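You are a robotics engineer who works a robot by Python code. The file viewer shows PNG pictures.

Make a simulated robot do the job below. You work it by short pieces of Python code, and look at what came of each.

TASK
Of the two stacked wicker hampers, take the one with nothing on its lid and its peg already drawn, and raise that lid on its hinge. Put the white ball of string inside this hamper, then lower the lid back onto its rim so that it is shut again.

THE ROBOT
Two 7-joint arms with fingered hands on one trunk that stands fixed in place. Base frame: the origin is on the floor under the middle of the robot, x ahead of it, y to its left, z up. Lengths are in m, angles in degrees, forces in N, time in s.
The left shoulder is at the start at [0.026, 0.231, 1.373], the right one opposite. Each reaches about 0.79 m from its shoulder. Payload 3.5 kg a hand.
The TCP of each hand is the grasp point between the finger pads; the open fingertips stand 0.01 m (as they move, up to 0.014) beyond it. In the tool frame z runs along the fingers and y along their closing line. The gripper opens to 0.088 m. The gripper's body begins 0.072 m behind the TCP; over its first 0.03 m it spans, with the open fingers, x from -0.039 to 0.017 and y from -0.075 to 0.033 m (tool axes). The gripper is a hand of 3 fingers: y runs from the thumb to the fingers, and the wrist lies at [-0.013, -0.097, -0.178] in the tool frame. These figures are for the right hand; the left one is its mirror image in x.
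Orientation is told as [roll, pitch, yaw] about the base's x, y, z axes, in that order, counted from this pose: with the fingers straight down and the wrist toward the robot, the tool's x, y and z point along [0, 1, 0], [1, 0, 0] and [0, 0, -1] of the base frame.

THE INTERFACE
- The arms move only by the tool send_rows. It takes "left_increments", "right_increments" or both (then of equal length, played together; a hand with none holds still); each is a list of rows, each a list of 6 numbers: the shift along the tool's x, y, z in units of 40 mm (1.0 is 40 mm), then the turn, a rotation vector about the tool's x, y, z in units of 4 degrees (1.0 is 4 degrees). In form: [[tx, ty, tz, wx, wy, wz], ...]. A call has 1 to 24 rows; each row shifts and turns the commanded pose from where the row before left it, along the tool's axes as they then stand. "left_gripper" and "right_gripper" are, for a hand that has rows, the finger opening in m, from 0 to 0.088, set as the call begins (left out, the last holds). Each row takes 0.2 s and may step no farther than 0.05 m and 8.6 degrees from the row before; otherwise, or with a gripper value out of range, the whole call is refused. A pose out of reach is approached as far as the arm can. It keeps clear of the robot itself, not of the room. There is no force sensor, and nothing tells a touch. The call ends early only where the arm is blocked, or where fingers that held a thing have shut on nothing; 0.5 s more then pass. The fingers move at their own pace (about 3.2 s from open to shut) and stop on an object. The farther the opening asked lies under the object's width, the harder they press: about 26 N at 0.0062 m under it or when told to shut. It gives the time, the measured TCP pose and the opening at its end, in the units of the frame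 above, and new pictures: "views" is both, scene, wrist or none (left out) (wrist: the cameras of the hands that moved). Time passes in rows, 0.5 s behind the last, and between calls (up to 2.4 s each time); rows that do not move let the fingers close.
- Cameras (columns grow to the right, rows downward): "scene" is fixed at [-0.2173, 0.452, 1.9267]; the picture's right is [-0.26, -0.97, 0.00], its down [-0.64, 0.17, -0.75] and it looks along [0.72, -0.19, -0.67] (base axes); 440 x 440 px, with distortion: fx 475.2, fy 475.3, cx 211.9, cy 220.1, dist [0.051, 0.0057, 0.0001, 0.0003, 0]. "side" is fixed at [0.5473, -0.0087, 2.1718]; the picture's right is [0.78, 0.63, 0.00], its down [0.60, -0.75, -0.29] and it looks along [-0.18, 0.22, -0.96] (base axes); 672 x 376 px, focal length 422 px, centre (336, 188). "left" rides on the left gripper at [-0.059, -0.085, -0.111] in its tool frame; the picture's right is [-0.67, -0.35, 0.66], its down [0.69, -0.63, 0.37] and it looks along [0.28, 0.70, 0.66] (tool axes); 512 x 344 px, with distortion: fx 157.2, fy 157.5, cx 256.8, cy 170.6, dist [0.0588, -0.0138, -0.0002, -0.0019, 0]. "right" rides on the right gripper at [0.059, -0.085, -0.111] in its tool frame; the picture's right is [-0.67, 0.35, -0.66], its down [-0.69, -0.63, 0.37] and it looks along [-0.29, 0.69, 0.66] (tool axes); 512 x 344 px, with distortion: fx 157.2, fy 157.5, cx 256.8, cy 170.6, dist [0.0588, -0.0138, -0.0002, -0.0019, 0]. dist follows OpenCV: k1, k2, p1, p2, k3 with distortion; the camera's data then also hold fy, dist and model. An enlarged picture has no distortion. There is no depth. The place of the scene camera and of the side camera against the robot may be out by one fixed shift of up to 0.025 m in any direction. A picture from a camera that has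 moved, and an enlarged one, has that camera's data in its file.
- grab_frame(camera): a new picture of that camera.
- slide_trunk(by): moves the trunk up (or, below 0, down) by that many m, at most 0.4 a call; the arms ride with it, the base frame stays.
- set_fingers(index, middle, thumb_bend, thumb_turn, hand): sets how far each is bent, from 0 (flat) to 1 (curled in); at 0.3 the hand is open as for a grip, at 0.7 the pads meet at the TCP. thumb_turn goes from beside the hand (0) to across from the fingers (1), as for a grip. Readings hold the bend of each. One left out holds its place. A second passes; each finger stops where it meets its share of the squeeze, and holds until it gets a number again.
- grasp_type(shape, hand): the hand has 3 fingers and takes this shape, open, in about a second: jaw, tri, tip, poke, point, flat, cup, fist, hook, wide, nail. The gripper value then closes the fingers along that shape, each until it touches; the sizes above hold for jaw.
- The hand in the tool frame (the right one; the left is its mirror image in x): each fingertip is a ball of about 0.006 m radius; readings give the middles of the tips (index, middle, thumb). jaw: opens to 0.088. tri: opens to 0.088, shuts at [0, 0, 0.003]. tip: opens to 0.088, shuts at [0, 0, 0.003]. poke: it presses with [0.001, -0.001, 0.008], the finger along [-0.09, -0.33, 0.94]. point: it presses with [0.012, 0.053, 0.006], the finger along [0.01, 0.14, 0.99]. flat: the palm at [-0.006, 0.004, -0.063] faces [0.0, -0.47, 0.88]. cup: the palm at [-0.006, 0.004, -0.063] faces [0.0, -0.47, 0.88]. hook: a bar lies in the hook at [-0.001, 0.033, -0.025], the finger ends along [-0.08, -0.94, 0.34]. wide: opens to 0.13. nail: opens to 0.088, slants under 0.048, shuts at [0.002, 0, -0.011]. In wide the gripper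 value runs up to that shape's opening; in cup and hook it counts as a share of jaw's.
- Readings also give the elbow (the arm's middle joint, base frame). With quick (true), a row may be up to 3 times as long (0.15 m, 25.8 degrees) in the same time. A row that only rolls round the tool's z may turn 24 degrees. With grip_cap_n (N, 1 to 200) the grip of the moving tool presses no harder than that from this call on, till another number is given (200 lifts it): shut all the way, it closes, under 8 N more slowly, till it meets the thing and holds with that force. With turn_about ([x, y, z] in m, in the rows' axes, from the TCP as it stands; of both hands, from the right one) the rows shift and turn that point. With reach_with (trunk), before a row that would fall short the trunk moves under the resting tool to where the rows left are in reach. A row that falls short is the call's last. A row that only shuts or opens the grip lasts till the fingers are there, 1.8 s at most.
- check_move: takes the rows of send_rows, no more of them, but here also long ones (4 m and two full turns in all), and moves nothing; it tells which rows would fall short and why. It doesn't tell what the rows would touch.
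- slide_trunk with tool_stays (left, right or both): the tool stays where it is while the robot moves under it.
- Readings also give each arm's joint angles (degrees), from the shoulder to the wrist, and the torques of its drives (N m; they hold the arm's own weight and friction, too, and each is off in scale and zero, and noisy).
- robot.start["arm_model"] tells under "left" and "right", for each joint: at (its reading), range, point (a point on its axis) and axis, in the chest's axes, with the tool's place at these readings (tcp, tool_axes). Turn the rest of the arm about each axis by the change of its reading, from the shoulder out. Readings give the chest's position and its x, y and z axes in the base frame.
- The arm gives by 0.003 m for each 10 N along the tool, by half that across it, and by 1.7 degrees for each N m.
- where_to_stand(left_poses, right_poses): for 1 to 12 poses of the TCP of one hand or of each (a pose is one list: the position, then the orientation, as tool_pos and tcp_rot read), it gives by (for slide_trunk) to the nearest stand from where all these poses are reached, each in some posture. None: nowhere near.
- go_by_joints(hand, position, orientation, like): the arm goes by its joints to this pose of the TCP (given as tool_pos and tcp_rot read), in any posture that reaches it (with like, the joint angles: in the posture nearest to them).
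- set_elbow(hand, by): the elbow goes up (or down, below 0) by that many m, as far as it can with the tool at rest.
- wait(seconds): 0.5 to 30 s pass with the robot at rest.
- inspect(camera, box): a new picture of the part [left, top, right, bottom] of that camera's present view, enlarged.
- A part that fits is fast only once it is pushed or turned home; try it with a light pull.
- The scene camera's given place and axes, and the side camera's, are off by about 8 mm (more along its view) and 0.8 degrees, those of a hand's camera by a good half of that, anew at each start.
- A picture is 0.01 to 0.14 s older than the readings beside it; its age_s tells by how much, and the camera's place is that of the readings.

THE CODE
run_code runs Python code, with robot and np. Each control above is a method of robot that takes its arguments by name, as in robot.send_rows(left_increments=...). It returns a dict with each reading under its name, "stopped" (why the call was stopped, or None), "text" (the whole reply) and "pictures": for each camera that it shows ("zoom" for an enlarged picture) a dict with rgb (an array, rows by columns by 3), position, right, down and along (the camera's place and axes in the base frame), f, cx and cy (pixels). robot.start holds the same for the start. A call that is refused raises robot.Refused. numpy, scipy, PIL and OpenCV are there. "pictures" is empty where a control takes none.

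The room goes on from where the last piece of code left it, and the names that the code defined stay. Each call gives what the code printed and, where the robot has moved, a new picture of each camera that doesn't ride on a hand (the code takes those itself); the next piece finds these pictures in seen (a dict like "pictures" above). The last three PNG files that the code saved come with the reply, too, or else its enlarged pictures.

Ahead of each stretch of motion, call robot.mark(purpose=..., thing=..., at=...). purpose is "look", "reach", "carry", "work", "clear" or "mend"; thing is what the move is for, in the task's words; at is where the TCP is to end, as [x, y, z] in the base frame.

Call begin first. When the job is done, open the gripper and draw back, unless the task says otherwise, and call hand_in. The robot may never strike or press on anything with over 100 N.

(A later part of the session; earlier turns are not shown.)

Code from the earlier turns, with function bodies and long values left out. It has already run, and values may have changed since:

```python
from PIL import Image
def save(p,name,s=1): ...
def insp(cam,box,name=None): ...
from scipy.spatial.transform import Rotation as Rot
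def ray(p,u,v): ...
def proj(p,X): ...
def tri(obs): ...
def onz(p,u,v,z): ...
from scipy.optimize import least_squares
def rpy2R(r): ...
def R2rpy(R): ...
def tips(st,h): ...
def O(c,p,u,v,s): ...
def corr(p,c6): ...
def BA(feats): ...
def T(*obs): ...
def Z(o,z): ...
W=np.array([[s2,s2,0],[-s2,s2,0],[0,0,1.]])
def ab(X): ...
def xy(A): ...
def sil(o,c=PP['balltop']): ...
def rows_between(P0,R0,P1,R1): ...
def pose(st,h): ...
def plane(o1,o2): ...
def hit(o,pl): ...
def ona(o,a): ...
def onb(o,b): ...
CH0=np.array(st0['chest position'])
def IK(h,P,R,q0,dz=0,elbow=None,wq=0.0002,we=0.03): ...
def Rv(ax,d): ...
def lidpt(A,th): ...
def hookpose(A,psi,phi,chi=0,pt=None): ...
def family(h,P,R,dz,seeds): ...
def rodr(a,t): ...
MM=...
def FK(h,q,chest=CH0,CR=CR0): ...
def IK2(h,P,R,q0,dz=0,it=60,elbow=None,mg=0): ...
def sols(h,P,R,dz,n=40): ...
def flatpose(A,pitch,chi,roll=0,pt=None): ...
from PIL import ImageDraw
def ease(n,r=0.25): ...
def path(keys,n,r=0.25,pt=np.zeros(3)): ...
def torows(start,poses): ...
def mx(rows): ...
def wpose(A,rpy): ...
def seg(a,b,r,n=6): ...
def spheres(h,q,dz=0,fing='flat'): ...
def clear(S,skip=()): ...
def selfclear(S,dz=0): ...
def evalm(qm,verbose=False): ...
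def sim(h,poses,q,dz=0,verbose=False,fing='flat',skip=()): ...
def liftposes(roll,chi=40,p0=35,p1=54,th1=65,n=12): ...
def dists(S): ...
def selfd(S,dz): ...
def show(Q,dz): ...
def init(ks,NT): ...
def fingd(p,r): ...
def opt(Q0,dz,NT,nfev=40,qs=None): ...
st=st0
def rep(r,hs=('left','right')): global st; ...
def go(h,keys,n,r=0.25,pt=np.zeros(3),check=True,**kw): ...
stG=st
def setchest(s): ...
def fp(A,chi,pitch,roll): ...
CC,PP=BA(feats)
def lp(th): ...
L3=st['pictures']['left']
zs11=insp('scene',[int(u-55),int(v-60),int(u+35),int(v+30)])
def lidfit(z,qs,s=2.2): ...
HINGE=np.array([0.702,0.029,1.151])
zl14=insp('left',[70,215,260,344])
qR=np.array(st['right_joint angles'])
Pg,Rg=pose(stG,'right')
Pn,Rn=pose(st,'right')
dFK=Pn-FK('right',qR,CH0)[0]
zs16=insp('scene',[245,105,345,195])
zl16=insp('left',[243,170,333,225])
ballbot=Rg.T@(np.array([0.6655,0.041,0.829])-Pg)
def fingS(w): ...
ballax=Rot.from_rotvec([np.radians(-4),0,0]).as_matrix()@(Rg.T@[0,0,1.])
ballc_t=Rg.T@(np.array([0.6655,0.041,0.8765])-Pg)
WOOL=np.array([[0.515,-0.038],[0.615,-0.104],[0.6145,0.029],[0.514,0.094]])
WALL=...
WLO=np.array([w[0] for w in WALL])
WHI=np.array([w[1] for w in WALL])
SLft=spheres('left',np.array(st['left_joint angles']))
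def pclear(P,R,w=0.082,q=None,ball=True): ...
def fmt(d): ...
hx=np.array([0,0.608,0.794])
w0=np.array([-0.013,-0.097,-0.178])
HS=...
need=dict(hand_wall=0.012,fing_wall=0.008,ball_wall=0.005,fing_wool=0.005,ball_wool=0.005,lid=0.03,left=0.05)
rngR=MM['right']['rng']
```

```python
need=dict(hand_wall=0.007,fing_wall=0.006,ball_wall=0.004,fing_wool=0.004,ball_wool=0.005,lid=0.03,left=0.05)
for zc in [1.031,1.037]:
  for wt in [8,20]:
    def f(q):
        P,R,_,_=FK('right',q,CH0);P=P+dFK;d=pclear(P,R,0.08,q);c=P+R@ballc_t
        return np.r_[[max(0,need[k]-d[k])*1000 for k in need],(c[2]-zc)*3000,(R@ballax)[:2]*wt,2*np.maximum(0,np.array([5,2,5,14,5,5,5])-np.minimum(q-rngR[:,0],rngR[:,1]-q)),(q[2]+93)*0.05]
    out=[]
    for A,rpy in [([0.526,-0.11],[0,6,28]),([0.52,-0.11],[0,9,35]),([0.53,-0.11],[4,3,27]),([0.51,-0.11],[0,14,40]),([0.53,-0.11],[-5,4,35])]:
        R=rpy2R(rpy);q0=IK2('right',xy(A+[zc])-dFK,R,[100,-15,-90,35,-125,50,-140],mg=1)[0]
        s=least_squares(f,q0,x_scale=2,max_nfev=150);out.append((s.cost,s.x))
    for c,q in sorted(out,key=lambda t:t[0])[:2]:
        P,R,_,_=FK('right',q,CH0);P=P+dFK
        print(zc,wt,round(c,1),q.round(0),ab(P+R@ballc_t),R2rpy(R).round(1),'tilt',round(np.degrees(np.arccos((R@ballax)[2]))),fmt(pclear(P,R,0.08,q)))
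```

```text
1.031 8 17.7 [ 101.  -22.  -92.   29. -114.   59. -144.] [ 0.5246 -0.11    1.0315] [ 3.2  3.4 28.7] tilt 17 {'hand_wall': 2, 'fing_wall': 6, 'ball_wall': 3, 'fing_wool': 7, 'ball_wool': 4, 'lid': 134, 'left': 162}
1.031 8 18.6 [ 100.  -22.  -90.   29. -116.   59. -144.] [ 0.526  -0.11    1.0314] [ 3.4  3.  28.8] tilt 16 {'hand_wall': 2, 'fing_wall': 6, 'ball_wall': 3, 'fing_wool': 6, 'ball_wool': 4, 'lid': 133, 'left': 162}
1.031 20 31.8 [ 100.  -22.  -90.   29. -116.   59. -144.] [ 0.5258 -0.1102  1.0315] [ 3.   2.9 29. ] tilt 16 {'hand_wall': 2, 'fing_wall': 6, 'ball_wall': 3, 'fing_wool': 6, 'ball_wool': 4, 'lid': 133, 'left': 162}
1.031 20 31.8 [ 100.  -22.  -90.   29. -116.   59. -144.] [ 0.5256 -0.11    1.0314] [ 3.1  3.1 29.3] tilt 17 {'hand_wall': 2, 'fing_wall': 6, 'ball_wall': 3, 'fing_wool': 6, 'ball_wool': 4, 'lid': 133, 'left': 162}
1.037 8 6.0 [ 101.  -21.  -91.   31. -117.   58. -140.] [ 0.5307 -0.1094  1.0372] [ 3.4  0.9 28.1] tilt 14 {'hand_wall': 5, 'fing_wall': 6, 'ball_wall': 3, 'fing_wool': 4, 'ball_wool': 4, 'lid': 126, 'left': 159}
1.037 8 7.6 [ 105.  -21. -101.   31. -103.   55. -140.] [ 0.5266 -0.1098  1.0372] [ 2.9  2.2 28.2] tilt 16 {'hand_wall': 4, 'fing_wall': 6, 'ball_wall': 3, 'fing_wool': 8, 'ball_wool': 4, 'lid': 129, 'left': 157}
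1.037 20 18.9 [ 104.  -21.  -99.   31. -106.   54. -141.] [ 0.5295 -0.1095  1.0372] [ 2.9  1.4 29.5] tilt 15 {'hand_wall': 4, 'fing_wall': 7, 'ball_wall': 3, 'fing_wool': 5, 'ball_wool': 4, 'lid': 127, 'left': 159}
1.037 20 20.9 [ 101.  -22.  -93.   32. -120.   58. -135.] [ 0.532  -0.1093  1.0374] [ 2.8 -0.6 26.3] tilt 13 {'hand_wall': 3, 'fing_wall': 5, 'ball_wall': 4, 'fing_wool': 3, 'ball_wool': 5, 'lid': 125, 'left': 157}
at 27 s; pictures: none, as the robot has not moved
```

```python
def bp(A,rpy):
    R=rpy2R(rpy);return xy(A)-R@ballc_t,R
PLACE=bp([0.530,-0.1085,1.039],[3.3,0.8,28.5]);HOV=bp([0.526,-0.1085,1.115],[3.3,-1,28.5])
keysR=[bp([0.515,-0.20,1.225],[2,-9,28.5]),bp([0.521,-0.122,1.203],[3,-6,28.5]),bp([0.523,-0.1085,1.17],[3.3,-4,28.5]),HOV]
ppR=path([pose(st,'right')]+keysR,17,0.25);ppD=path([HOV,PLACE],6,0.35)
q=qR
for P,R in ppR+ppD:
    q,e,ea,pts=IK2('right',P-dFK,R,q,mg=1);print(q.round(0),round(e,4),ab(P).round(3),fmt(pclear(P,R,0.05,q)))
rowsR=torows(pose(st,'right'),ppR);print(mx(rowsR))
print(robot.check_move(right_increments=torows(pose(st,'right'),ppR+ppD))['text'])
```

```text
[ 108.   28.  -93.   58. -104.   43. -156.] 0.0 [ 0.5   -0.435  1.238] {'hand_wall': 233, 'fing_wall': 264, 'ball_wall': 245, 'fing_wool': 368, 'ball_wool': 334, 'lid': 238, 'left': 349}
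[ 108.   28.  -93.   59. -106.   44. -153.] 0.0 [ 0.5   -0.423  1.238] {'hand_wall': 225, 'fing_wall': 253, 'ball_wall': 234, 'fing_wool': 358, 'ball_wool': 324, 'lid': 230, 'left': 337}
[ 110.   27.  -94.   61. -107.   45. -150.] 0.0 [ 0.501 -0.404  1.238] {'hand_wall': 214, 'fing_wall': 236, 'ball_wall': 215, 'fing_wool': 343, 'ball_wool': 308, 'lid': 216, 'left': 319}
[ 111.   25.  -95.   64. -109.   46. -146.] 0.0 [ 0.503 -0.377  1.237] {'hand_wall': 199, 'fing_wall': 211, 'ball_wall': 189, 'fing_wool': 321, 'ball_wool': 286, 'lid': 199, 'left': 293}
[ 113.   23.  -95.   65. -110.   48. -141.] 0.0 [ 0.505 -0.345  1.236] {'hand_wall': 185, 'fing_wall': 183, 'ball_wall': 159, 'fing_wool': 295, 'ball_wool': 260, 'lid': 181, 'left': 262}
[ 115.   21.  -95.   66. -111.   50. -138.] 0.0 [ 0.507 -0.313  1.234] {'hand_wall': 174, 'fing_wall': 154, 'ball_wall': 128, 'fing_wool': 270, 'ball_wool': 235, 'lid': 156, 'left': 232}
[ 117.   18.  -95.   66. -112.   52. -136.] 0.0 [ 0.509 -0.28   1.232] {'hand_wall': 156, 'fing_wall': 126, 'ball_wall': 99, 'fing_wool': 246, 'ball_wool': 211, 'lid': 132, 'left': 202}
[ 118.   14.  -95.   66. -111.   54. -134.] 0.0 [ 0.511 -0.249  1.229] {'hand_wall': 139, 'fing_wall': 101, 'ball_wall': 72, 'fing_wool': 224, 'ball_wool': 189, 'lid': 106, 'left': 172}
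[ 120.   11.  -94.   64. -111.   56. -133.] 0.0 [ 0.514 -0.217  1.226] {'hand_wall': 126, 'fing_wall': 80, 'ball_wall': 47, 'fing_wool': 204, 'ball_wool': 170, 'lid': 84, 'left': 144}
[ 121.    7.  -94.   62. -110.   58. -132.] 0.0 [ 0.516 -0.185  1.222] {'hand_wall': 118, 'fing_wall': 66, 'ball_wall': 29, 'fing_wool': 185, 'ball_wool': 152, 'lid': 68, 'left': 116}
[ 122.    2.  -93.   59. -109.   60. -131.] 0.0 [ 0.518 -0.149  1.214] {'hand_wall': 113, 'fing_wall': 59, 'ball_wall': 19, 'fing_wool': 167, 'ball_wool': 134, 'lid': 64, 'left': 89}
[ 122.   -2.  -92.   55. -109.   61. -131.] 0.0 [ 0.521 -0.123  1.203] {'hand_wall': 106, 'fing_wall': 53, 'ball_wall': 16, 'fing_wool': 149, 'ball_wool': 112, 'lid': 66, 'left': 75}
[ 120.   -6.  -93.   52. -108.   60. -131.] 0.0 [ 0.522 -0.108  1.175] {'hand_wall': 82, 'fing_wall': 32, 'ball_wall': 10, 'fing_wool': 119, 'ball_wool': 81, 'lid': 76, 'left': 84}
[ 118.   -9.  -94.   49. -108.   60. -132.] 0.0 [ 0.524 -0.108  1.149] {'hand_wall': 62, 'fing_wall': 18, 'ball_wall': 8, 'fing_wool': 96, 'ball_wool': 58, 'lid': 85, 'left': 96}
[ 116.  -11.  -95.   47. -108.   59. -133.] 0.0 [ 0.525 -0.108  1.13 ] {'hand_wall': 47, 'fing_wall': 12, 'ball_wall': 5, 'fing_wool': 78, 'ball_wool': 43, 'lid': 91, 'left': 103}
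[ 114.  -12.  -95.   46. -108.   59. -134.] 0.0 [ 0.526 -0.108  1.118] {'hand_wall': 37, 'fing_wall': 9, 'ball_wall': 4, 'fing_wool': 68, 'ball_wool': 34, 'lid': 96, 'left': 108}
[ 114.  -12.  -95.   45. -108.   59. -134.] 0.0 [ 0.526 -0.108  1.114] {'hand_wall': 33, 'fing_wall': 8, 'ball_wall': 4, 'fing_wool': 64, 'ball_wool': 31, 'lid': 97, 'left': 110}
[ 113.  -13.  -95.   45. -108.   58. -134.] 0.0 [ 0.526 -0.108  1.109] {'hand_wall': 30, 'fing_wall': 8, 'ball_wall': 4, 'fing_wool': 60, 'ball_wool': 28, 'lid': 99, 'left': 112}
[ 112.  -14.  -96.   43. -108.   58. -134.] 0.0 [ 0.527 -0.108  1.095] {'hand_wall': 19, 'fing_wall': 8, 'ball_wall': 4, 'fing_wool': 49, 'ball_wool': 19, 'lid': 104, 'left': 120}
[ 110.  -16.  -97.   40. -108.   57. -135.] 0.0 [ 0.528 -0.108  1.076] {'hand_wall': 10, 'fing_wall': 8, 'ball_wall': 4, 'fing_wool': 35, 'ball_wool': 9, 'lid': 110, 'left': 131}
[ 107.  -18.  -98.   37. -108.   56. -136.] 0.0 [ 0.529 -0.108  1.056] {'hand_wall': 8, 'fing_wall': 7, 'ball_wall': 4, 'fing_wool': 21, 'ball_wool': 4, 'lid': 117, 'left': 144}
[ 105.  -20.  -98.   33. -108.   55. -137.] 0.0 [ 0.529 -0.108  1.042] {'hand_wall': 7, 'fing_wall': 7, 'ball_wall': 4, 'fing_wool': 13, 'ball_wool': 3, 'lid': 123, 'left': 154}
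[ 104.  -21.  -98.   32. -108.   55. -138.] 0.0001 [ 0.53  -0.108  1.038] {'hand_wall': 5, 'fing_wall': 7, 'ball_wall': 4, 'fing_wool': 10, 'ball_wool': 3, 'lid': 125, 'left': 157}
(np.float64(0.036), np.float64(1.8))
right hand would fall short: row 13, 14, 15, 16, 17, 20, 21, 22, 23 (row 13: the arm would meet the robot's body; short by 0.031 m and 2.0 degrees; no clear posture reaches the last pose from here; it does with the tool turned by [14.0, -4.0, -1.0] degrees about the base axes; with reach_with the robot looks for a place from which the rows are in reach)
right fingertips at the last pose, as now bent (base frame): [[0.476, 0.316, 1.034], [0.482, 0.304, 1.033], [0.424, 0.282, 1.034]]
at 27 s; pictures: scene, side
```

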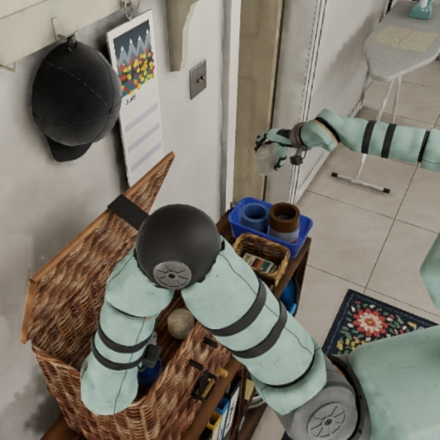

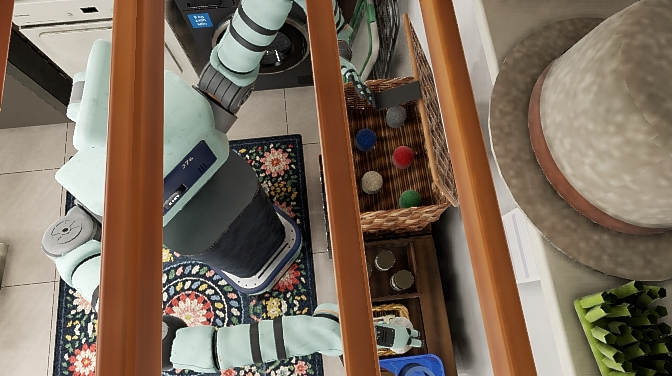

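```python
def p6(p): return [float(x) for x in np.r_[p[0],R2rpy(p[1])]]
print(robot.where_to_stand(right_poses=[p6(PLACE)])['text'],robot.where_to_stand(right_poses=[p6(PLACE),p6(HOV),p6(keysR[1])],left_poses=[p6(pose(st,'left'))]*3)['text'])
def tryplace(A,rpy,hr=None,v=False):
    hr=hr or [rpy[0]+3,rpy[1]-10,rpy[2]];PL=bp(A,rpy)
    ks=[bp([0.51,-0.2,1.222],hr),bp([A[0]-0.01,A[1]-0.005,1.195],hr),PL]
    pp=path([pose(st,'right')]+ks,22,0.1);q=qR;worst={}
    for P,R in pp:
        q,e,ea,pts=IK2('right',P-dFK,R,q,mg=1);d=pclear(P,R,0.05,q)
        for k in d:worst[k]=min(worst.get(k,9),d[k])
        if v:print(q.round(0))
    t=robot.check_move(right_increments=torows(pose(st,'right'),pp))['text'].split('\n')[0]
    print(A,rpy,q.round(0),'tilt',round(np.degrees(np.arccos((R@ballax)[2]))),list(fmt(worst).values()),list(fmt(pclear(*PL,0.08,q)).values())[:5],'\n     ',t[:210])
for A,rpy in [([0.53,-0.1085,1.04],[17,-3,28]),([0.53,-0.1085,1.04],[10,-3,38]),([0.51,-0.11,1.04],[5,0,40]),([0.49,-0.11,1.04],[3,0,30]),([0.53,-0.1085,1.06],[3,-12,40]),([0.53,-0.1085,1.06],[3,-8,45]),([0.485,-0.11,1.04],[3,15,35])]:
    tryplace(A,rpy)
```

```text
by: None by: None
[0.53, -0.1085, 1.04] [17, -3, 28] [ 100.  -10.  -96.   50. -118.   42. -116.] tilt 20 [-17, 1, 0, 14, 0, 73, 106] [-17, 1, 1, 5, 0] 
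      every row is in reach
[0.53, -0.1085, 1.04] [10, -3, 38] [ 101.  -12.  -96.   45. -109.   42. -136.] tilt 14 [-14, 11, 2, 12, 2, 71, 113] [-14, 12, 3, 3, 2] 
      right hand would fall short: row 22 (row 22: the arm would meet the robot's body; short by 0.009 m and 1.0 degrees; the last pose is in reach with the trunk moved by -0.1 m; with reach_with the robot looks for 
[0.51, -0.11, 1.04] [5, 0, 40] [ 104.  -10.  -99.   51. -108.   46. -137.] tilt 14 [-10, -2, 2, 28, 5, 74, 115] [-10, 7, 3, 23, 5] 
      every row is in reach
[0.49, -0.11, 1.04] [3, 0, 30] [ 109.   -9. -102.   59. -117.   53. -117.] tilt 13 [-26, -17, 2, 37, 10, 78, 108] [-26, -11, 3, 43, 10] 
      every row is in reach
[0.53, -0.1085, 1.06] [3, -12, 40] [ 103.   -8.  -97.   57. -133.   44. -118.] tilt 3 [-8, 15, 5, 26, 6, 74, 127] [-8, 18, 6, 17, 6] 
      every row is in reach
[0.53, -0.1085, 1.06] [3, -8, 45] [ 104.   -9.  -96.   52. -117.   41. -134.] tilt 6 [-1, 17, 5, 26, 6, 73, 127] [-1, 21, 6, 15, 6] 
      every row is in reach
[0.485, -0.11, 1.04] [3, 15, 35] [ 106.  -16.  -98.   37.  -93.   64. -157.] tilt 28 [-3, -12, -7, 33, 13, 74, 91] [-3, -8, 0, 37, 13] 
      right hand would fall short: row 20, 21, 22 (row 20: the arm would meet the robot's body; short by 0.033 m and 2.0 degrees; no clear posture reaches the last pose from here; it does with the tool turned by [14.
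at 27 s; pictures: scene, side
```

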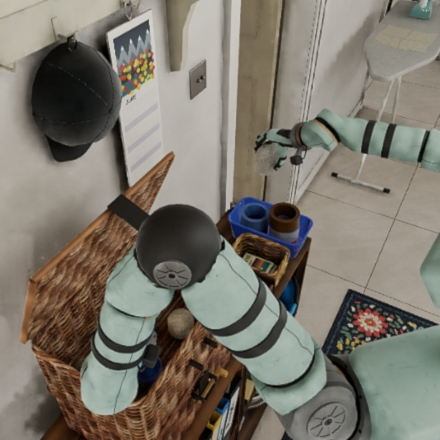

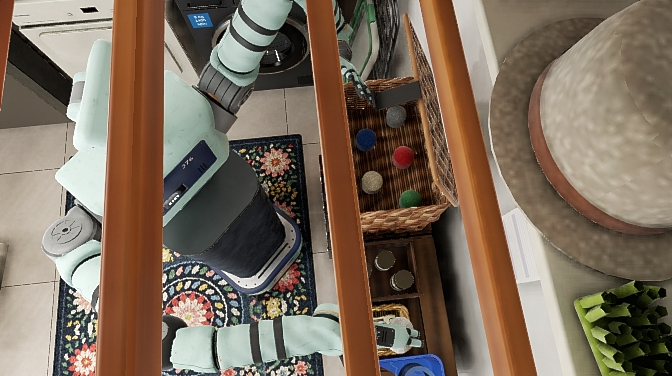

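```python
rngE=rngR.copy();rngE[1,0]=-10.5
def optplace(zc,wt,ch=None,CRx=None):
    def f(q):
        P,R,_,_=FK('right',q,CH0);P=P+dFK;d=pclear(P,R,0.078,q);c=P+R@ballc_t
        return np.r_[[max(0,need[k]-d[k])*1000 for k in need],(c[2]-zc)*3000,(R@ballax)[:2]*wt,4*np.maximum(0,np.array([5,0,5,14,5,5,3])-np.minimum(q-rngE[:,0],rngE[:,1]-q)),(q[2]+93)*0.1]
    out=[]
    for A,rpy in [([0.516,-0.11],[5,4,45]),([0.51,-0.11],[10,9,40]),([0.52,-0.11],[14,6,35]),([0.51,-0.11],[5,5,52]),([0.53,-0.11],[0,0,55])]:
        R=rpy2R(rpy);q0=IK2('right',xy(A+[zc])-dFK,R,[100,-10,-90,35,-115,50,-150],mg=1)[0]
        s=least_squares(f,q0,x_scale=2,max_nfev=150);out.append((s.cost,s.x))
    for c,q in sorted(out,key=lambda t:t[0])[:2]:
        P,R,_,_=FK('right',q,CH0);P=P+dFK
        print(zc,wt,round(c,1),q.round(0),ab(P+R@ballc_t),R2rpy(R).round(1),'tilt',round(np.degrees(np.arccos((R@ballax)[2]))),fmt(pclear(P,R,0.078,q)))
for zc in [1.033,1.04,1.047,1.055]:
    optplace(zc,12)
```

```text
1.033 12 153.7 [ 100.  -12.  -91.   47. -114.   54. -148.] [ 0.5066 -0.1123  1.0346] [ 2.9  3.  41.6] tilt 16 {'hand_wall': -9, 'fing_wall': 6, 'ball_wall': 2, 'fing_wool': 24, 'ball_wool': 8, 'lid': 147, 'left': 177}
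1.033 12 153.8 [  99.  -13.  -89.   42. -109.   54. -162.] [ 0.5064 -0.1049  1.0339] [ 2.1  4.5 49. ] tilt 18 {'hand_wall': -5, 'fing_wall': 7, 'ball_wall': 10, 'fing_wool': 23, 'ball_wool': 2, 'lid': 148, 'left': 175}
1.04 12 83.2 [ 105.  -12.  -99.   45.  -91.   44. -169.] [ 0.5076 -0.1024  1.0403] [-0.8  2.3 58.1] tilt 15 {'hand_wall': -2, 'fing_wall': 8, 'ball_wall': 11, 'fing_wool': 22, 'ball_wool': 1, 'lid': 143, 'left': 175}
1.04 12 96.7 [ 100.  -13.  -89.   43. -109.   55. -162.] [ 0.5047 -0.1049  1.0405] [ 1.6  4.8 49.2] tilt 18 {'hand_wall': -2, 'fing_wall': 6, 'ball_wall': 10, 'fing_wool': 26, 'ball_wool': 3, 'lid': 146, 'left': 169}
1.047 12 38.4 [ 106.  -11.  -99.   46.  -92.   45. -169.] [ 0.5058 -0.1063  1.0475] [-2.1  2.8 58.3] tilt 16 {'hand_wall': 0, 'fing_wall': 6, 'ball_wall': 7, 'fing_wool': 25, 'ball_wool': 5, 'lid': 141, 'left': 170}
1.047 12 48.3 [ 106.  -12.  -98.   45.  -94.   50. -169.] [ 0.5014 -0.11    1.0478] [-2.5  5.  56.5] tilt 18 {'hand_wall': 0, 'fing_wall': 3, 'ball_wall': 3, 'fing_wool': 28, 'ball_wool': 10, 'lid': 145, 'left': 166}
1.055 12 7.8 [ 105.  -11.  -95.   47. -100.   47. -169.] [ 0.5106 -0.1088  1.0552] [-4.9  1.4 59.8] tilt 15 {'hand_wall': 5, 'fing_wall': 10, 'ball_wall': 4, 'fing_wool': 26, 'ball_wool': 8, 'lid': 134, 'left': 164}
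1.055 12 9.3 [ 107.  -11.  -99.   47.  -92.   46. -169.] [ 0.5061 -0.1061  1.0552] [-2.1  2.7 58.3] tilt 16 {'hand_wall': 5, 'fing_wall': 6, 'ball_wall': 7, 'fing_wool': 27, 'ball_wool': 6, 'lid': 138, 'left': 165}
at 27 s; pictures: none, as the robot has not moved
```

```python
for A,rpy in [([0.508,-0.108,1.053],[-3,2.3,57]),([0.510,-0.108,1.050],[-3,3,56]),([0.508,-0.109,1.050],[0,4,51]),([0.520,-0.109,1.053],[-3,-1.5,58]),([0.516,-0.109,1.054],[-1,0,55])]:
    tryplace(A,rpy,[rpy[0]+4,rpy[1]-12,rpy[2]-8])
```

```text
[0.508, -0.108, 1.053] [-3, 2.3, 57] [ 105.  -11.  -96.   47.  -99.   48. -167.] tilt 16 [3, 0, 5, 27, 7, 73, 125] [3, 8, 5, 27, 7] 
      right hand would fall short: row 22 (row 22: the arm would meet the robot's body; short by 0.008 m and 1.0 degrees; the last pose is in reach with the trunk moved by -0.1 m; with reach_with the robot looks for 
[0.51, -0.108, 1.05] [-3, 3, 56] [ 105.  -13.  -96.   44.  -98.   49. -168.] tilt 16 [3, 1, 5, 27, 7, 73, 120] [3, 10, 5, 24, 7] 
      right hand would fall short: row 21, 22 (row 21: the arm would meet the robot's body; short by 0.011 m and 1.0 degrees; no clear posture reaches the last pose from here; it does with the tool turned by [15.0, 3
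[0.508, -0.109, 1.05] [0, 4, 51] [ 105.  -12.  -96.   44.  -98.   51. -163.] tilt 17 [0, 0, 5, 30, 7, 72, 114] [0, 9, 5, 26, 7] 
      right hand would fall short: row 21 (row 21: the arm would meet the robot's body; short by 0.011 m and 1.0 degrees; no clear posture reaches the last pose from here; it does with the tool turned by [15.0, 2.0, 
[0.52, -0.109, 1.053] [-3, -1.5, 58] [ 104.  -11.  -95.   46. -101.   44. -165.] tilt 12 [-1, 9, 4, 25, 7, 73, 129] [-1, 17, 4, 16, 7] 
      right hand would fall short: row 22 (row 22: the arm would meet the robot's body; short by 0.008 m and 1.0 degrees; the last pose is in reach with the trunk moved by -0.1 m; with reach_with the robot looks for 
[0.516, -0.109, 1.054] [-1, 0, 55] [ 104.  -11.  -95.   46. -100.   46. -163.] tilt 13 [0, 6, 5, 28, 6, 72, 124] [0, 14, 5, 20, 6] 
      right hand would fall short: row 22 (row 22: the arm would meet the robot's body; short by 0.008 m and 1.0 degrees; the last pose is in reach with the trunk moved by -0.1 m; with reach_with the robot looks for
at 27 s; pictures: scene, side
```

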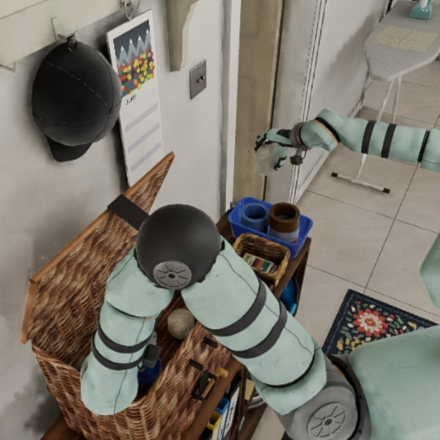

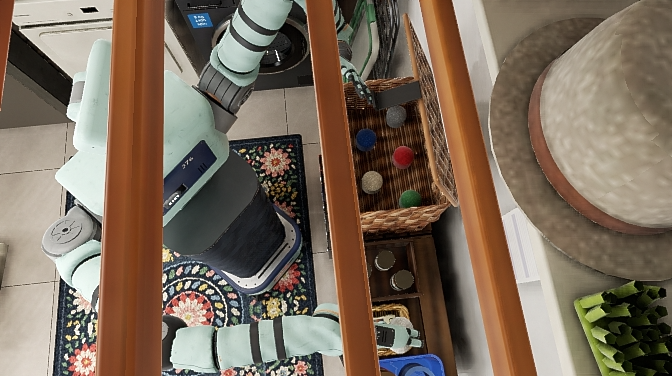

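```python
ballax=Rot.from_rotvec([np.radians(-2.5),0,0]).as_matrix()@(Rg.T@[0,0,1.]);ballc_t=np.array([-0.0004,0.001,-0.002])
rngE[1,0]=-9.9
need=dict(hand_wall=0.003,fing_wall=0.005,ball_wall=0.005,fing_wool=0.004,ball_wool=0.005,lid=0.03,left=0.05)
CAND=[]
for tmax in [8,11,14]:
    def f(q):
        P,R,_,_=FK('right',q,CH0);P=P+dFK;d=pclear(P,R,0.078,q);c=W@(P+R@ballc_t)
        land=np.linalg.norm(c[:2]-WOOL,axis=1).min()-0.066
        return np.r_[[max(0,need[k]-d[k])*3000 for k in need],max(0,0.006-land)*3000,(c[2]-1.03)*150,max(0,np.degrees(np.arccos((R@ballax)[2]))-tmax)*3,10*np.maximum(0,np.array([5,0,5,14,5,5,4])-np.minimum(q-rngE[:,0],rngE[:,1]-q)),(q[2]+96)*0.2]
    out=[]
    for A,rpy in [([0.516,-0.11],[5,-4,45]),([0.51,-0.11],[0,-3,55]),([0.53,-0.11],[3,-8,45]),([0.53,-0.11],[-5,-5,60]),([0.52,-0.11],[-6,-2,60])]:
        R=rpy2R(rpy);q0=IK2('right',xy(A+[1.06])-dFK,R,[100,-10,-90,35,-115,50,-150],mg=1)[0]
        s=least_squares(f,q0,x_scale=2,max_nfev=200);out.append((s.cost,s.x))
    for c,q in sorted(out,key=lambda t:t[0])[:2]:
        P,R,_,_=FK('right',q,CH0);P=P+dFK;rpy=R2rpy(R).round(1).tolist();A=ab(P+R@ballc_t).tolist();CAND.append((A,rpy))
        tryplace(A,rpy,[rpy[0]+4,rpy[1]-10,rpy[2]-8])
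```

```text
[0.5256, -0.1096, 1.0625] [-0.7, -6.6, 48.5] [ 105.   -9.  -97.   52. -114.   42. -140.] tilt 8 [3, 13, 4, 31, 8, 74, 118] [3, 18, 5, 19, 8] 
      every row is in reach
[0.5305, -0.1082, 1.0641] [1.4, -8.1, 45.7] [ 105.   -9.  -97.   52. -117.   41. -135.] tilt 7 [3, 18, 5, 27, 7, 73, 115] [3, 22, 6, 17, 7] 
      every row is in reach
[0.5215, -0.1096, 1.0584] [-1.0, -3.7, 48.6] [ 105.  -10.  -97.   50. -110.   44. -146.] tilt 11 [3, 10, 4, 29, 7, 73, 114] [3, 16, 5, 19, 7] 
      every row is in reach
[0.5221, -0.1097, 1.0592] [1.1, -3.7, 44.5] [ 106.  -10.  -97.   50. -111.   45. -140.] tilt 11 [3, 10, 4, 29, 7, 74, 109] [3, 17, 5, 18, 7] 
      every row is in reach
[0.5141, -0.1097, 1.0572] [-0.5, -0.6, 49.1] [ 106.  -10.  -97.   49. -105.   46. -151.] tilt 14 [3, 4, 4, 33, 7, 73, 113] [3, 11, 5, 24, 7] 
      every row is in reach
[0.5229, -0.1098, 1.0592] [0.7, -4.1, 45.0] [ 106.  -10.  -97.   50. -111.   45. -140.] tilt 11 [3, 11, 4, 29, 7, 74, 110] [3, 17, 5, 18, 7] 
      every row is in reach
at 27 s; pictures: scene, side
```

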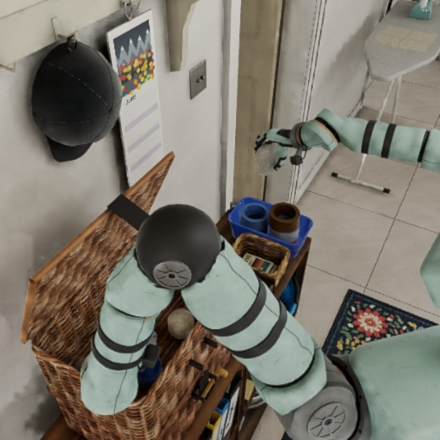

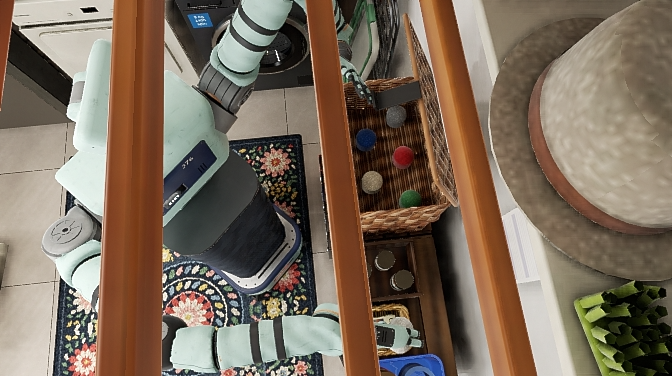

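```python
PLACE=bp([0.523,-0.109,1.060],[-0.8,-4.8,48.5]);HOV=bp([0.5215,-0.108,1.082],[-0.3,-7,48])
keysR=[bp([0.512,-0.20,1.226],[2,-16,39]),bp([0.517,-0.122,1.205],[2,-15,42]),bp([0.519,-0.1075,1.17],[1.5,-13.5,44]),HOV]
ppR=path([pose(st,'right')]+keysR,18,0.28);ppD=path([HOV,PLACE],3,0.35)
q=qR
for P,R in ppR+ppD:
    q,e,ea,pts=IK2('right',P-dFK,R,q,mg=1);print(q.round(0),ab(P).round(3),list(fmt(pclear(P,R,0.05,q)).values()))
rowsR=torows(pose(st,'right'),ppR);print(mx(rowsR))
t=robot.check_move(right_increments=torows(pose(st,'right'),ppR+ppD))['text'];assert t.startswith('every row'),t
robot.mark(purpose='carry',thing='white ball of string',at=PLACE[0].round(4).tolist())
rep(robot.send_rows(right_increments=rowsR,views='wrist'))
print(fmt(pclear(*pose(st,'right'),0.05)))
save(st['pictures']['right'],'a.png',2)
zl17=insp('left',[100,190,330,344]);save(zl17,'b.png',2.2)
zd17=insp('side',[335,70,465,240]);save(zd17,'c.png',2)
```

```text
[ 107.   28.  -93.   58. -104.   43. -156.] [ 0.5   -0.435  1.238] [233, 265, 245, 368, 335, 239, 349]
[ 108.   28.  -93.   60. -105.   43. -154.] [ 0.5   -0.425  1.238] [227, 255, 235, 360, 326, 233, 341]
[ 109.   28.  -93.   62. -107.   43. -151.] [ 0.501 -0.408  1.238] [217, 240, 219, 346, 312, 224, 326]
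[ 110.   27.  -93.   65. -109.   43. -147.] [ 0.502 -0.383  1.237] [204, 218, 195, 326, 292, 212, 305]
[ 111.   26.  -94.   68. -111.   43. -143.] [ 0.503 -0.352  1.236] [188, 191, 166, 301, 267, 189, 280]
[ 112.   24.  -94.   70. -113.   44. -139.] [ 0.505 -0.318  1.234] [174, 160, 134, 274, 240, 161, 251]
[ 114.   22.  -93.   72. -115.   44. -135.] [ 0.507 -0.284  1.232] [158, 130, 103, 248, 215, 132, 223]
[ 115.   20.  -93.   73. -117.   45. -132.] [ 0.509 -0.25   1.229] [138, 102, 73, 225, 191, 104, 196]
[ 116.   16.  -93.   73. -118.   46. -129.] [ 0.511 -0.216  1.226] [122, 79, 47, 204, 170, 82, 170]
[ 117.   13.  -92.   73. -119.   47. -127.] [ 0.513 -0.181  1.221] [111, 62, 28, 186, 152, 70, 145]
[ 119.    8.  -92.   71. -120.   47. -125.] [ 0.515 -0.144  1.213] [104, 54, 19, 168, 133, 70, 122]
[ 119.    5.  -92.   69. -121.   47. -124.] [ 0.517 -0.118  1.2  ] [92, 51, 16, 144, 108, 74, 114]
[ 116.    1.  -93.   67. -121.   46. -125.] [ 0.519 -0.107  1.166] [62, 32, 8, 110, 73, 85, 131]
[ 113.   -1.  -94.   64. -120.   44. -128.] [ 0.52  -0.107  1.136] [37, 21, 8, 86, 48, 96, 140]
[ 111.   -3.  -95.   61. -118.   43. -131.] [ 0.52  -0.107  1.112] [21, 12, 7, 69, 31, 104, 148]
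[ 109.   -5.  -96.   59. -117.   43. -134.] [ 0.521 -0.107  1.094] [16, 13, 7, 55, 20, 110, 155]
[ 108.   -6.  -96.   57. -115.   43. -136.] [ 0.521 -0.108  1.084] [16, 14, 7, 47, 14, 114, 159]
[ 108.   -7.  -97.   56. -115.   43. -137.] [ 0.521 -0.108  1.08 ] [15, 14, 7, 45, 13, 116, 160]
[ 107.   -7.  -97.   55. -114.   43. -139.] [ 0.521 -0.108  1.074] [11, 15, 6, 41, 11, 117, 162]
[ 106.   -9.  -97.   52. -112.   43. -142.] [ 0.522 -0.108  1.063] [5, 16, 6, 34, 8, 121, 167]
[ 105.  -10.  -97.   51. -112.   43. -143.] [ 0.522 -0.109  1.058] [3, 17, 6, 30, 7, 123, 169]
(np.float64(0.038), np.float64(2.3))
t 31.3 stopped None chest [-0.0192, 0.0029, 1.2841] [0.9995, -0.0001, -0.0305]
left [0.2487, 0.3335, 1.3477] [0.4117 0.06   1.3477] [-85.2, -26.7, 11.3] w 0.0002 
  q [164.2, 58.4, 118.6, 135.1, 15.0, 145.6, 22.4] elb [0.3415 0.1959 1.5661] 
  tq [5.18, -4.97, 0.71, -0.44, 0.19, 0.46, -0.01] bend [0.01, 0.01, 0.7, 0.0]
right [0.444, 0.2926, 1.0794] [ 0.5209 -0.1071  1.0794] [-0.7, -7.1, 48.1] w 0.0493 
  q [103.8, -6.6, -90.8, 56.1, -122.3, 47.5, -140.5] elb [ 0.16  -0.26   1.311] 
  tq [12.94, 5.52, 4.49, -1.28, -0.26, -0.32, 0.0] bend [0.47, 0.47, 0.48, 1.0]
right joints allow a turn about the tool's z of [0.0, -10.0]
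{'hand_wall': 14, 'fing_wall': 14, 'ball_wall': 7, 'fing_wool': 45, 'ball_wool': 12, 'lid': 116, 'left': 160}
at 31 s; pictures: scene, side, a.png, b.png, c.png
```

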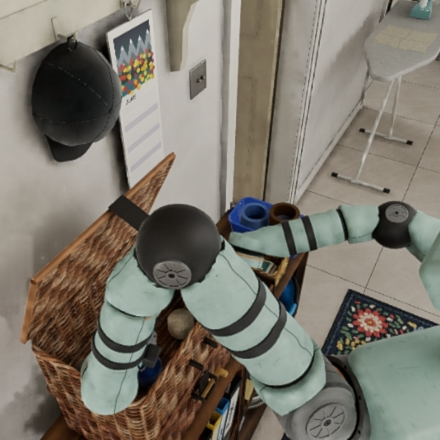

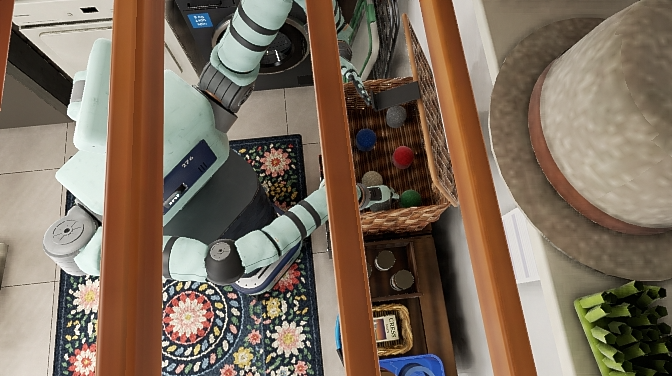

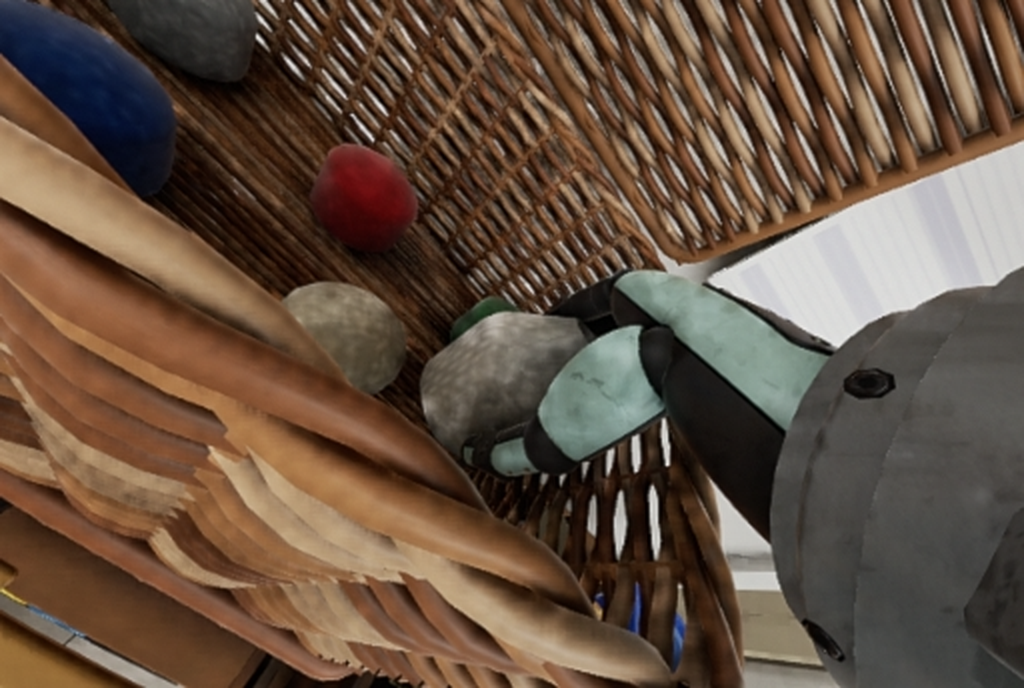

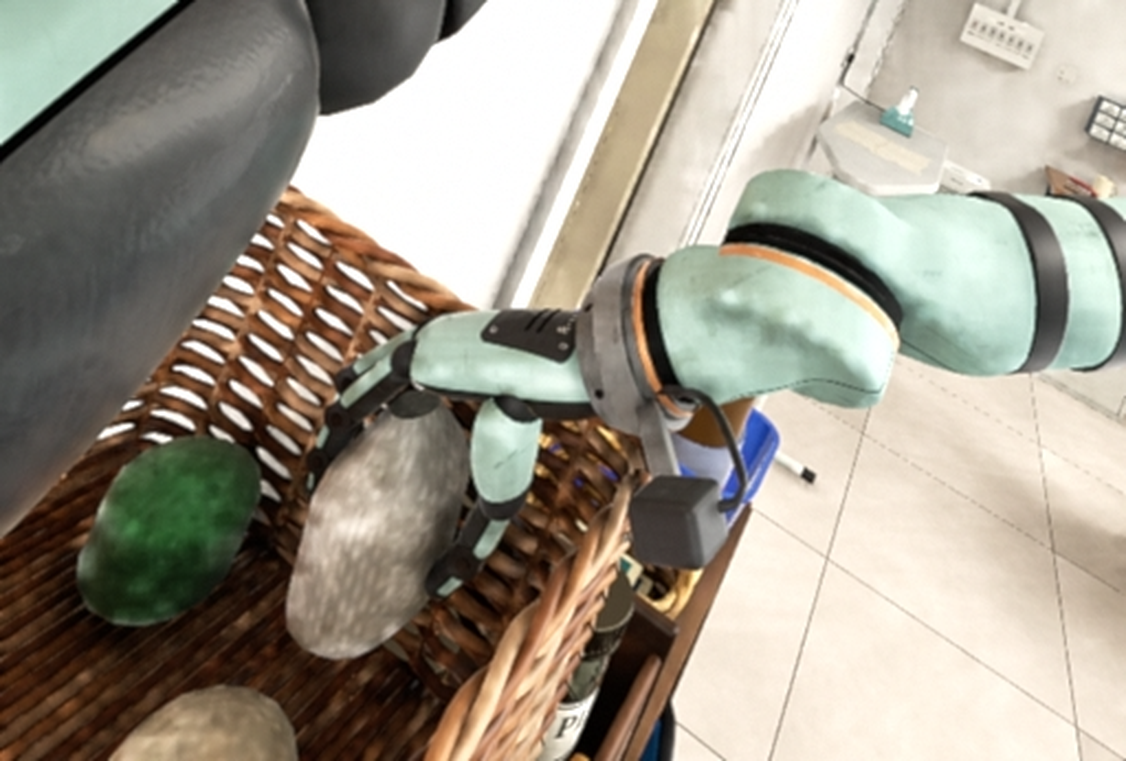

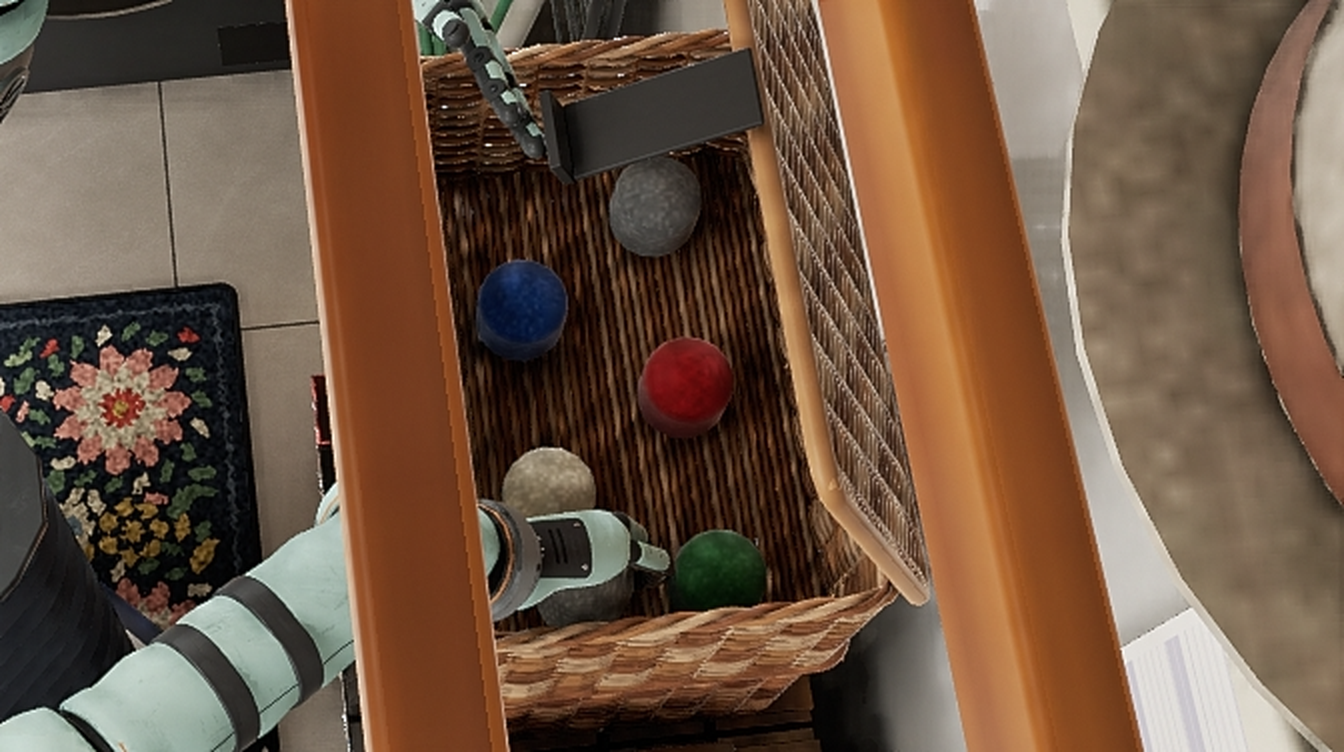

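```python
PLACE=bp([0.5225,-0.1088,1.0595],[-0.8,-4.8,48.5])
go('right',[PLACE],4,0.35)
print(fmt(pclear(*pose(st,'right'),0.05)))
zl18=insp('left',[100,215,290,344]);save(zl18,'a.png',2)
assert st['stopped'] is None and np.linalg.norm(pose(st,'right')[0]-PLACE[0])<0.004
rep(robot.send_rows(right_increments=[[0]*6],right_gripper=0.071,views='wrist'),['right'])
save(st['pictures']['right'],'b.png',2)
zl19=insp('left',[100,215,290,344]);save(zl19,'c.png',2)
```

```text
(np.float64(0.008), np.float64(0.8))
t 32.8 stopped None chest [-0.0196, 0.0025, 1.2848] [0.9996, -0.0001, -0.0299]
right [0.445, 0.2907, 1.0564] [ 0.5202 -0.1091  1.0564] [-0.5, -5.0, 48.6] w 0.0493 
  q [99.7, -9.0, -89.2, 51.6, -122.1, 48.4, -146.5] elb [ 0.1556 -0.2528  1.289 ] 
  tq [13.19, 4.82, 4.62, -0.95, -0.18, -0.31, 0.06] bend [0.47, 0.47, 0.48, 1.0]
right joints allow a turn about the tool's z of [0.0, -10.0]
{'hand_wall': 0, 'fing_wall': 15, 'ball_wall': 5, 'fing_wool': 30, 'ball_wool': 7, 'lid': 125, 'left': 172}
t 34.3 stopped None chest [-0.0197, 0.0024, 1.2848] [0.9996, -0.0001, -0.0298]
right [0.445, 0.2906, 1.0566] [ 0.5201 -0.1092  1.0566] [-0.5, -5.0, 48.6] w 0.0728 
  q [99.7, -9.0, -89.2, 51.6, -122.1, 48.4, -146.5] elb [ 0.1556 -0.2528  1.289 ] 
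  tq [12.71, 4.53, 4.64, -0.92, -0.14, -0.19, -0.01] bend [0.38, 0.38, 0.37, 0.98]
right joints allow a turn about the tool's z of [0.0, -10.0]
at 34 s; pictures: scene, side, a.png, b.png, c.png
```

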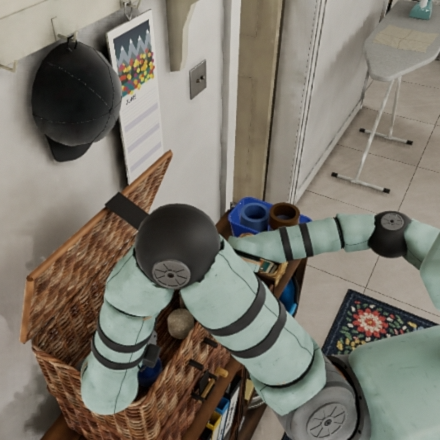

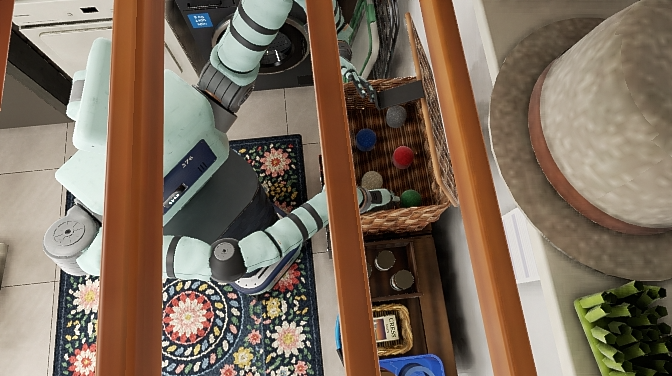

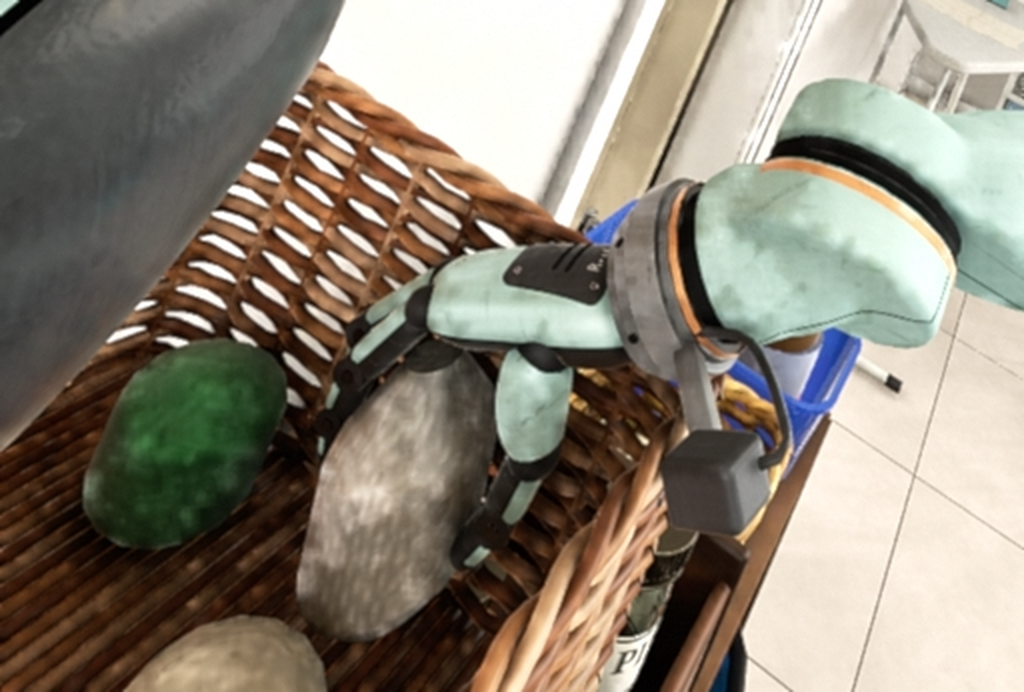

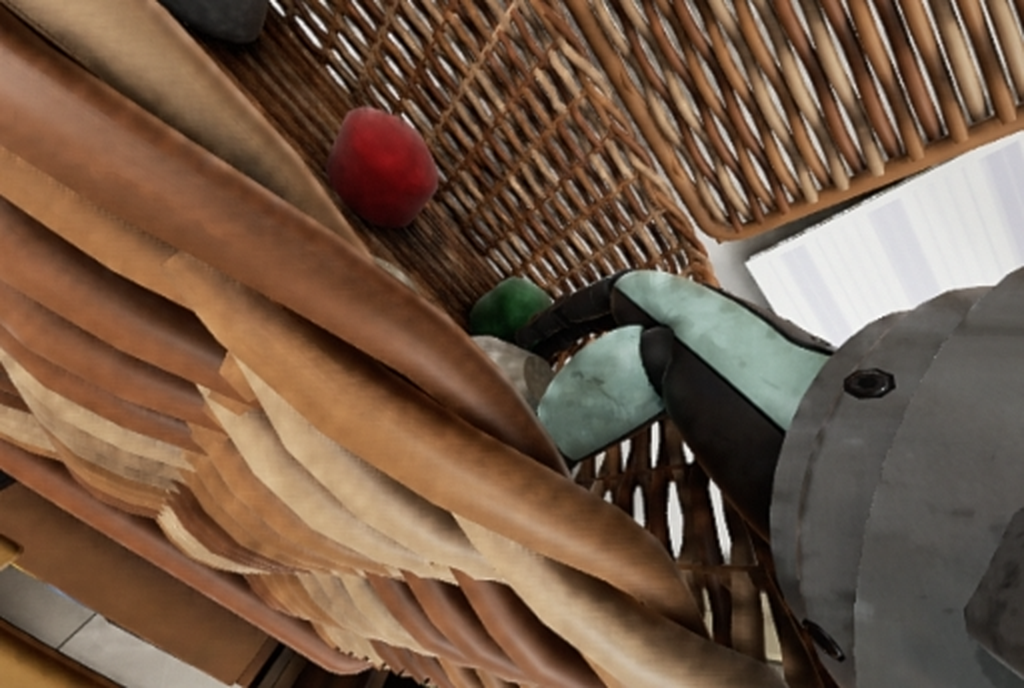

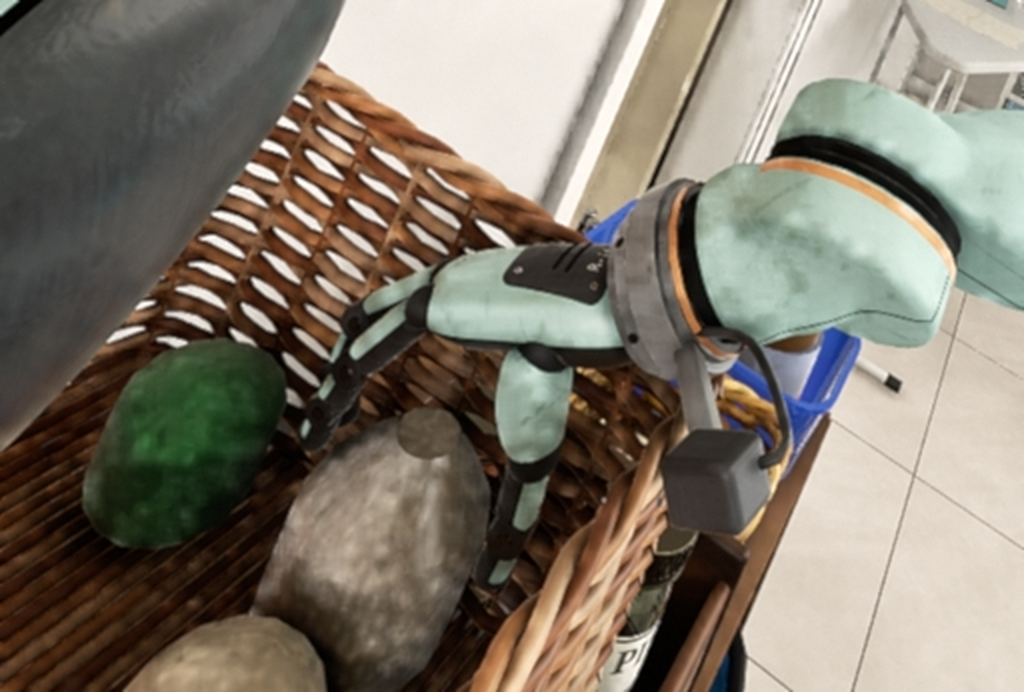

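```python
zd20=insp('side',[340,60,440,120]);save(zd20,'a.png',1.6)
zs20=insp('scene',[20,150,300,440]);save(zs20,'b.png',2.2)
zl20=insp('left',[120,60,290,170]);save(zl20,'c.png',2)
rep(st);print(tips(st,'left')@W.T)
```

```text
t 34.3 stopped None chest [-0.0197, 0.0024, 1.2848] [0.9996, -0.0001, -0.0298]
left [0.2486, 0.3334, 1.3477] [0.4115 0.06   1.3477] [-85.2, -26.7, 11.3] w 0.0002 
  q [164.0, 58.6, 118.8, 135.0, 15.1, 145.4, 22.3] elb [0.3435 0.1949 1.5668] 
  tq [5.59, -5.46, 0.53, -0.46, 0.23, 0.53, -0.03] bend [0.01, 0.0, 0.7, 0.0]
right [0.445, 0.2906, 1.0566] [ 0.5201 -0.1092  1.0566] [-0.5, -5.0, 48.6] w 0.0728 
  q [99.7, -9.0, -89.2, 51.6, -122.1, 48.4, -146.5] elb [ 0.1556 -0.2528  1.289 ] 
  tq [12.71, 4.53, 4.64, -0.92, -0.14, -0.19, -0.01] bend [0.38, 0.38, 0.37, 0.98]
right joints allow a turn about the tool's z of [0.0, -10.0]
[[0.4758 0.0376 1.3923]
 [0.4943 0.0329 1.3811]
 [0.4546 0.0766 1.4024]]
at 34 s; pictures: a.png, b.png, c.png
```

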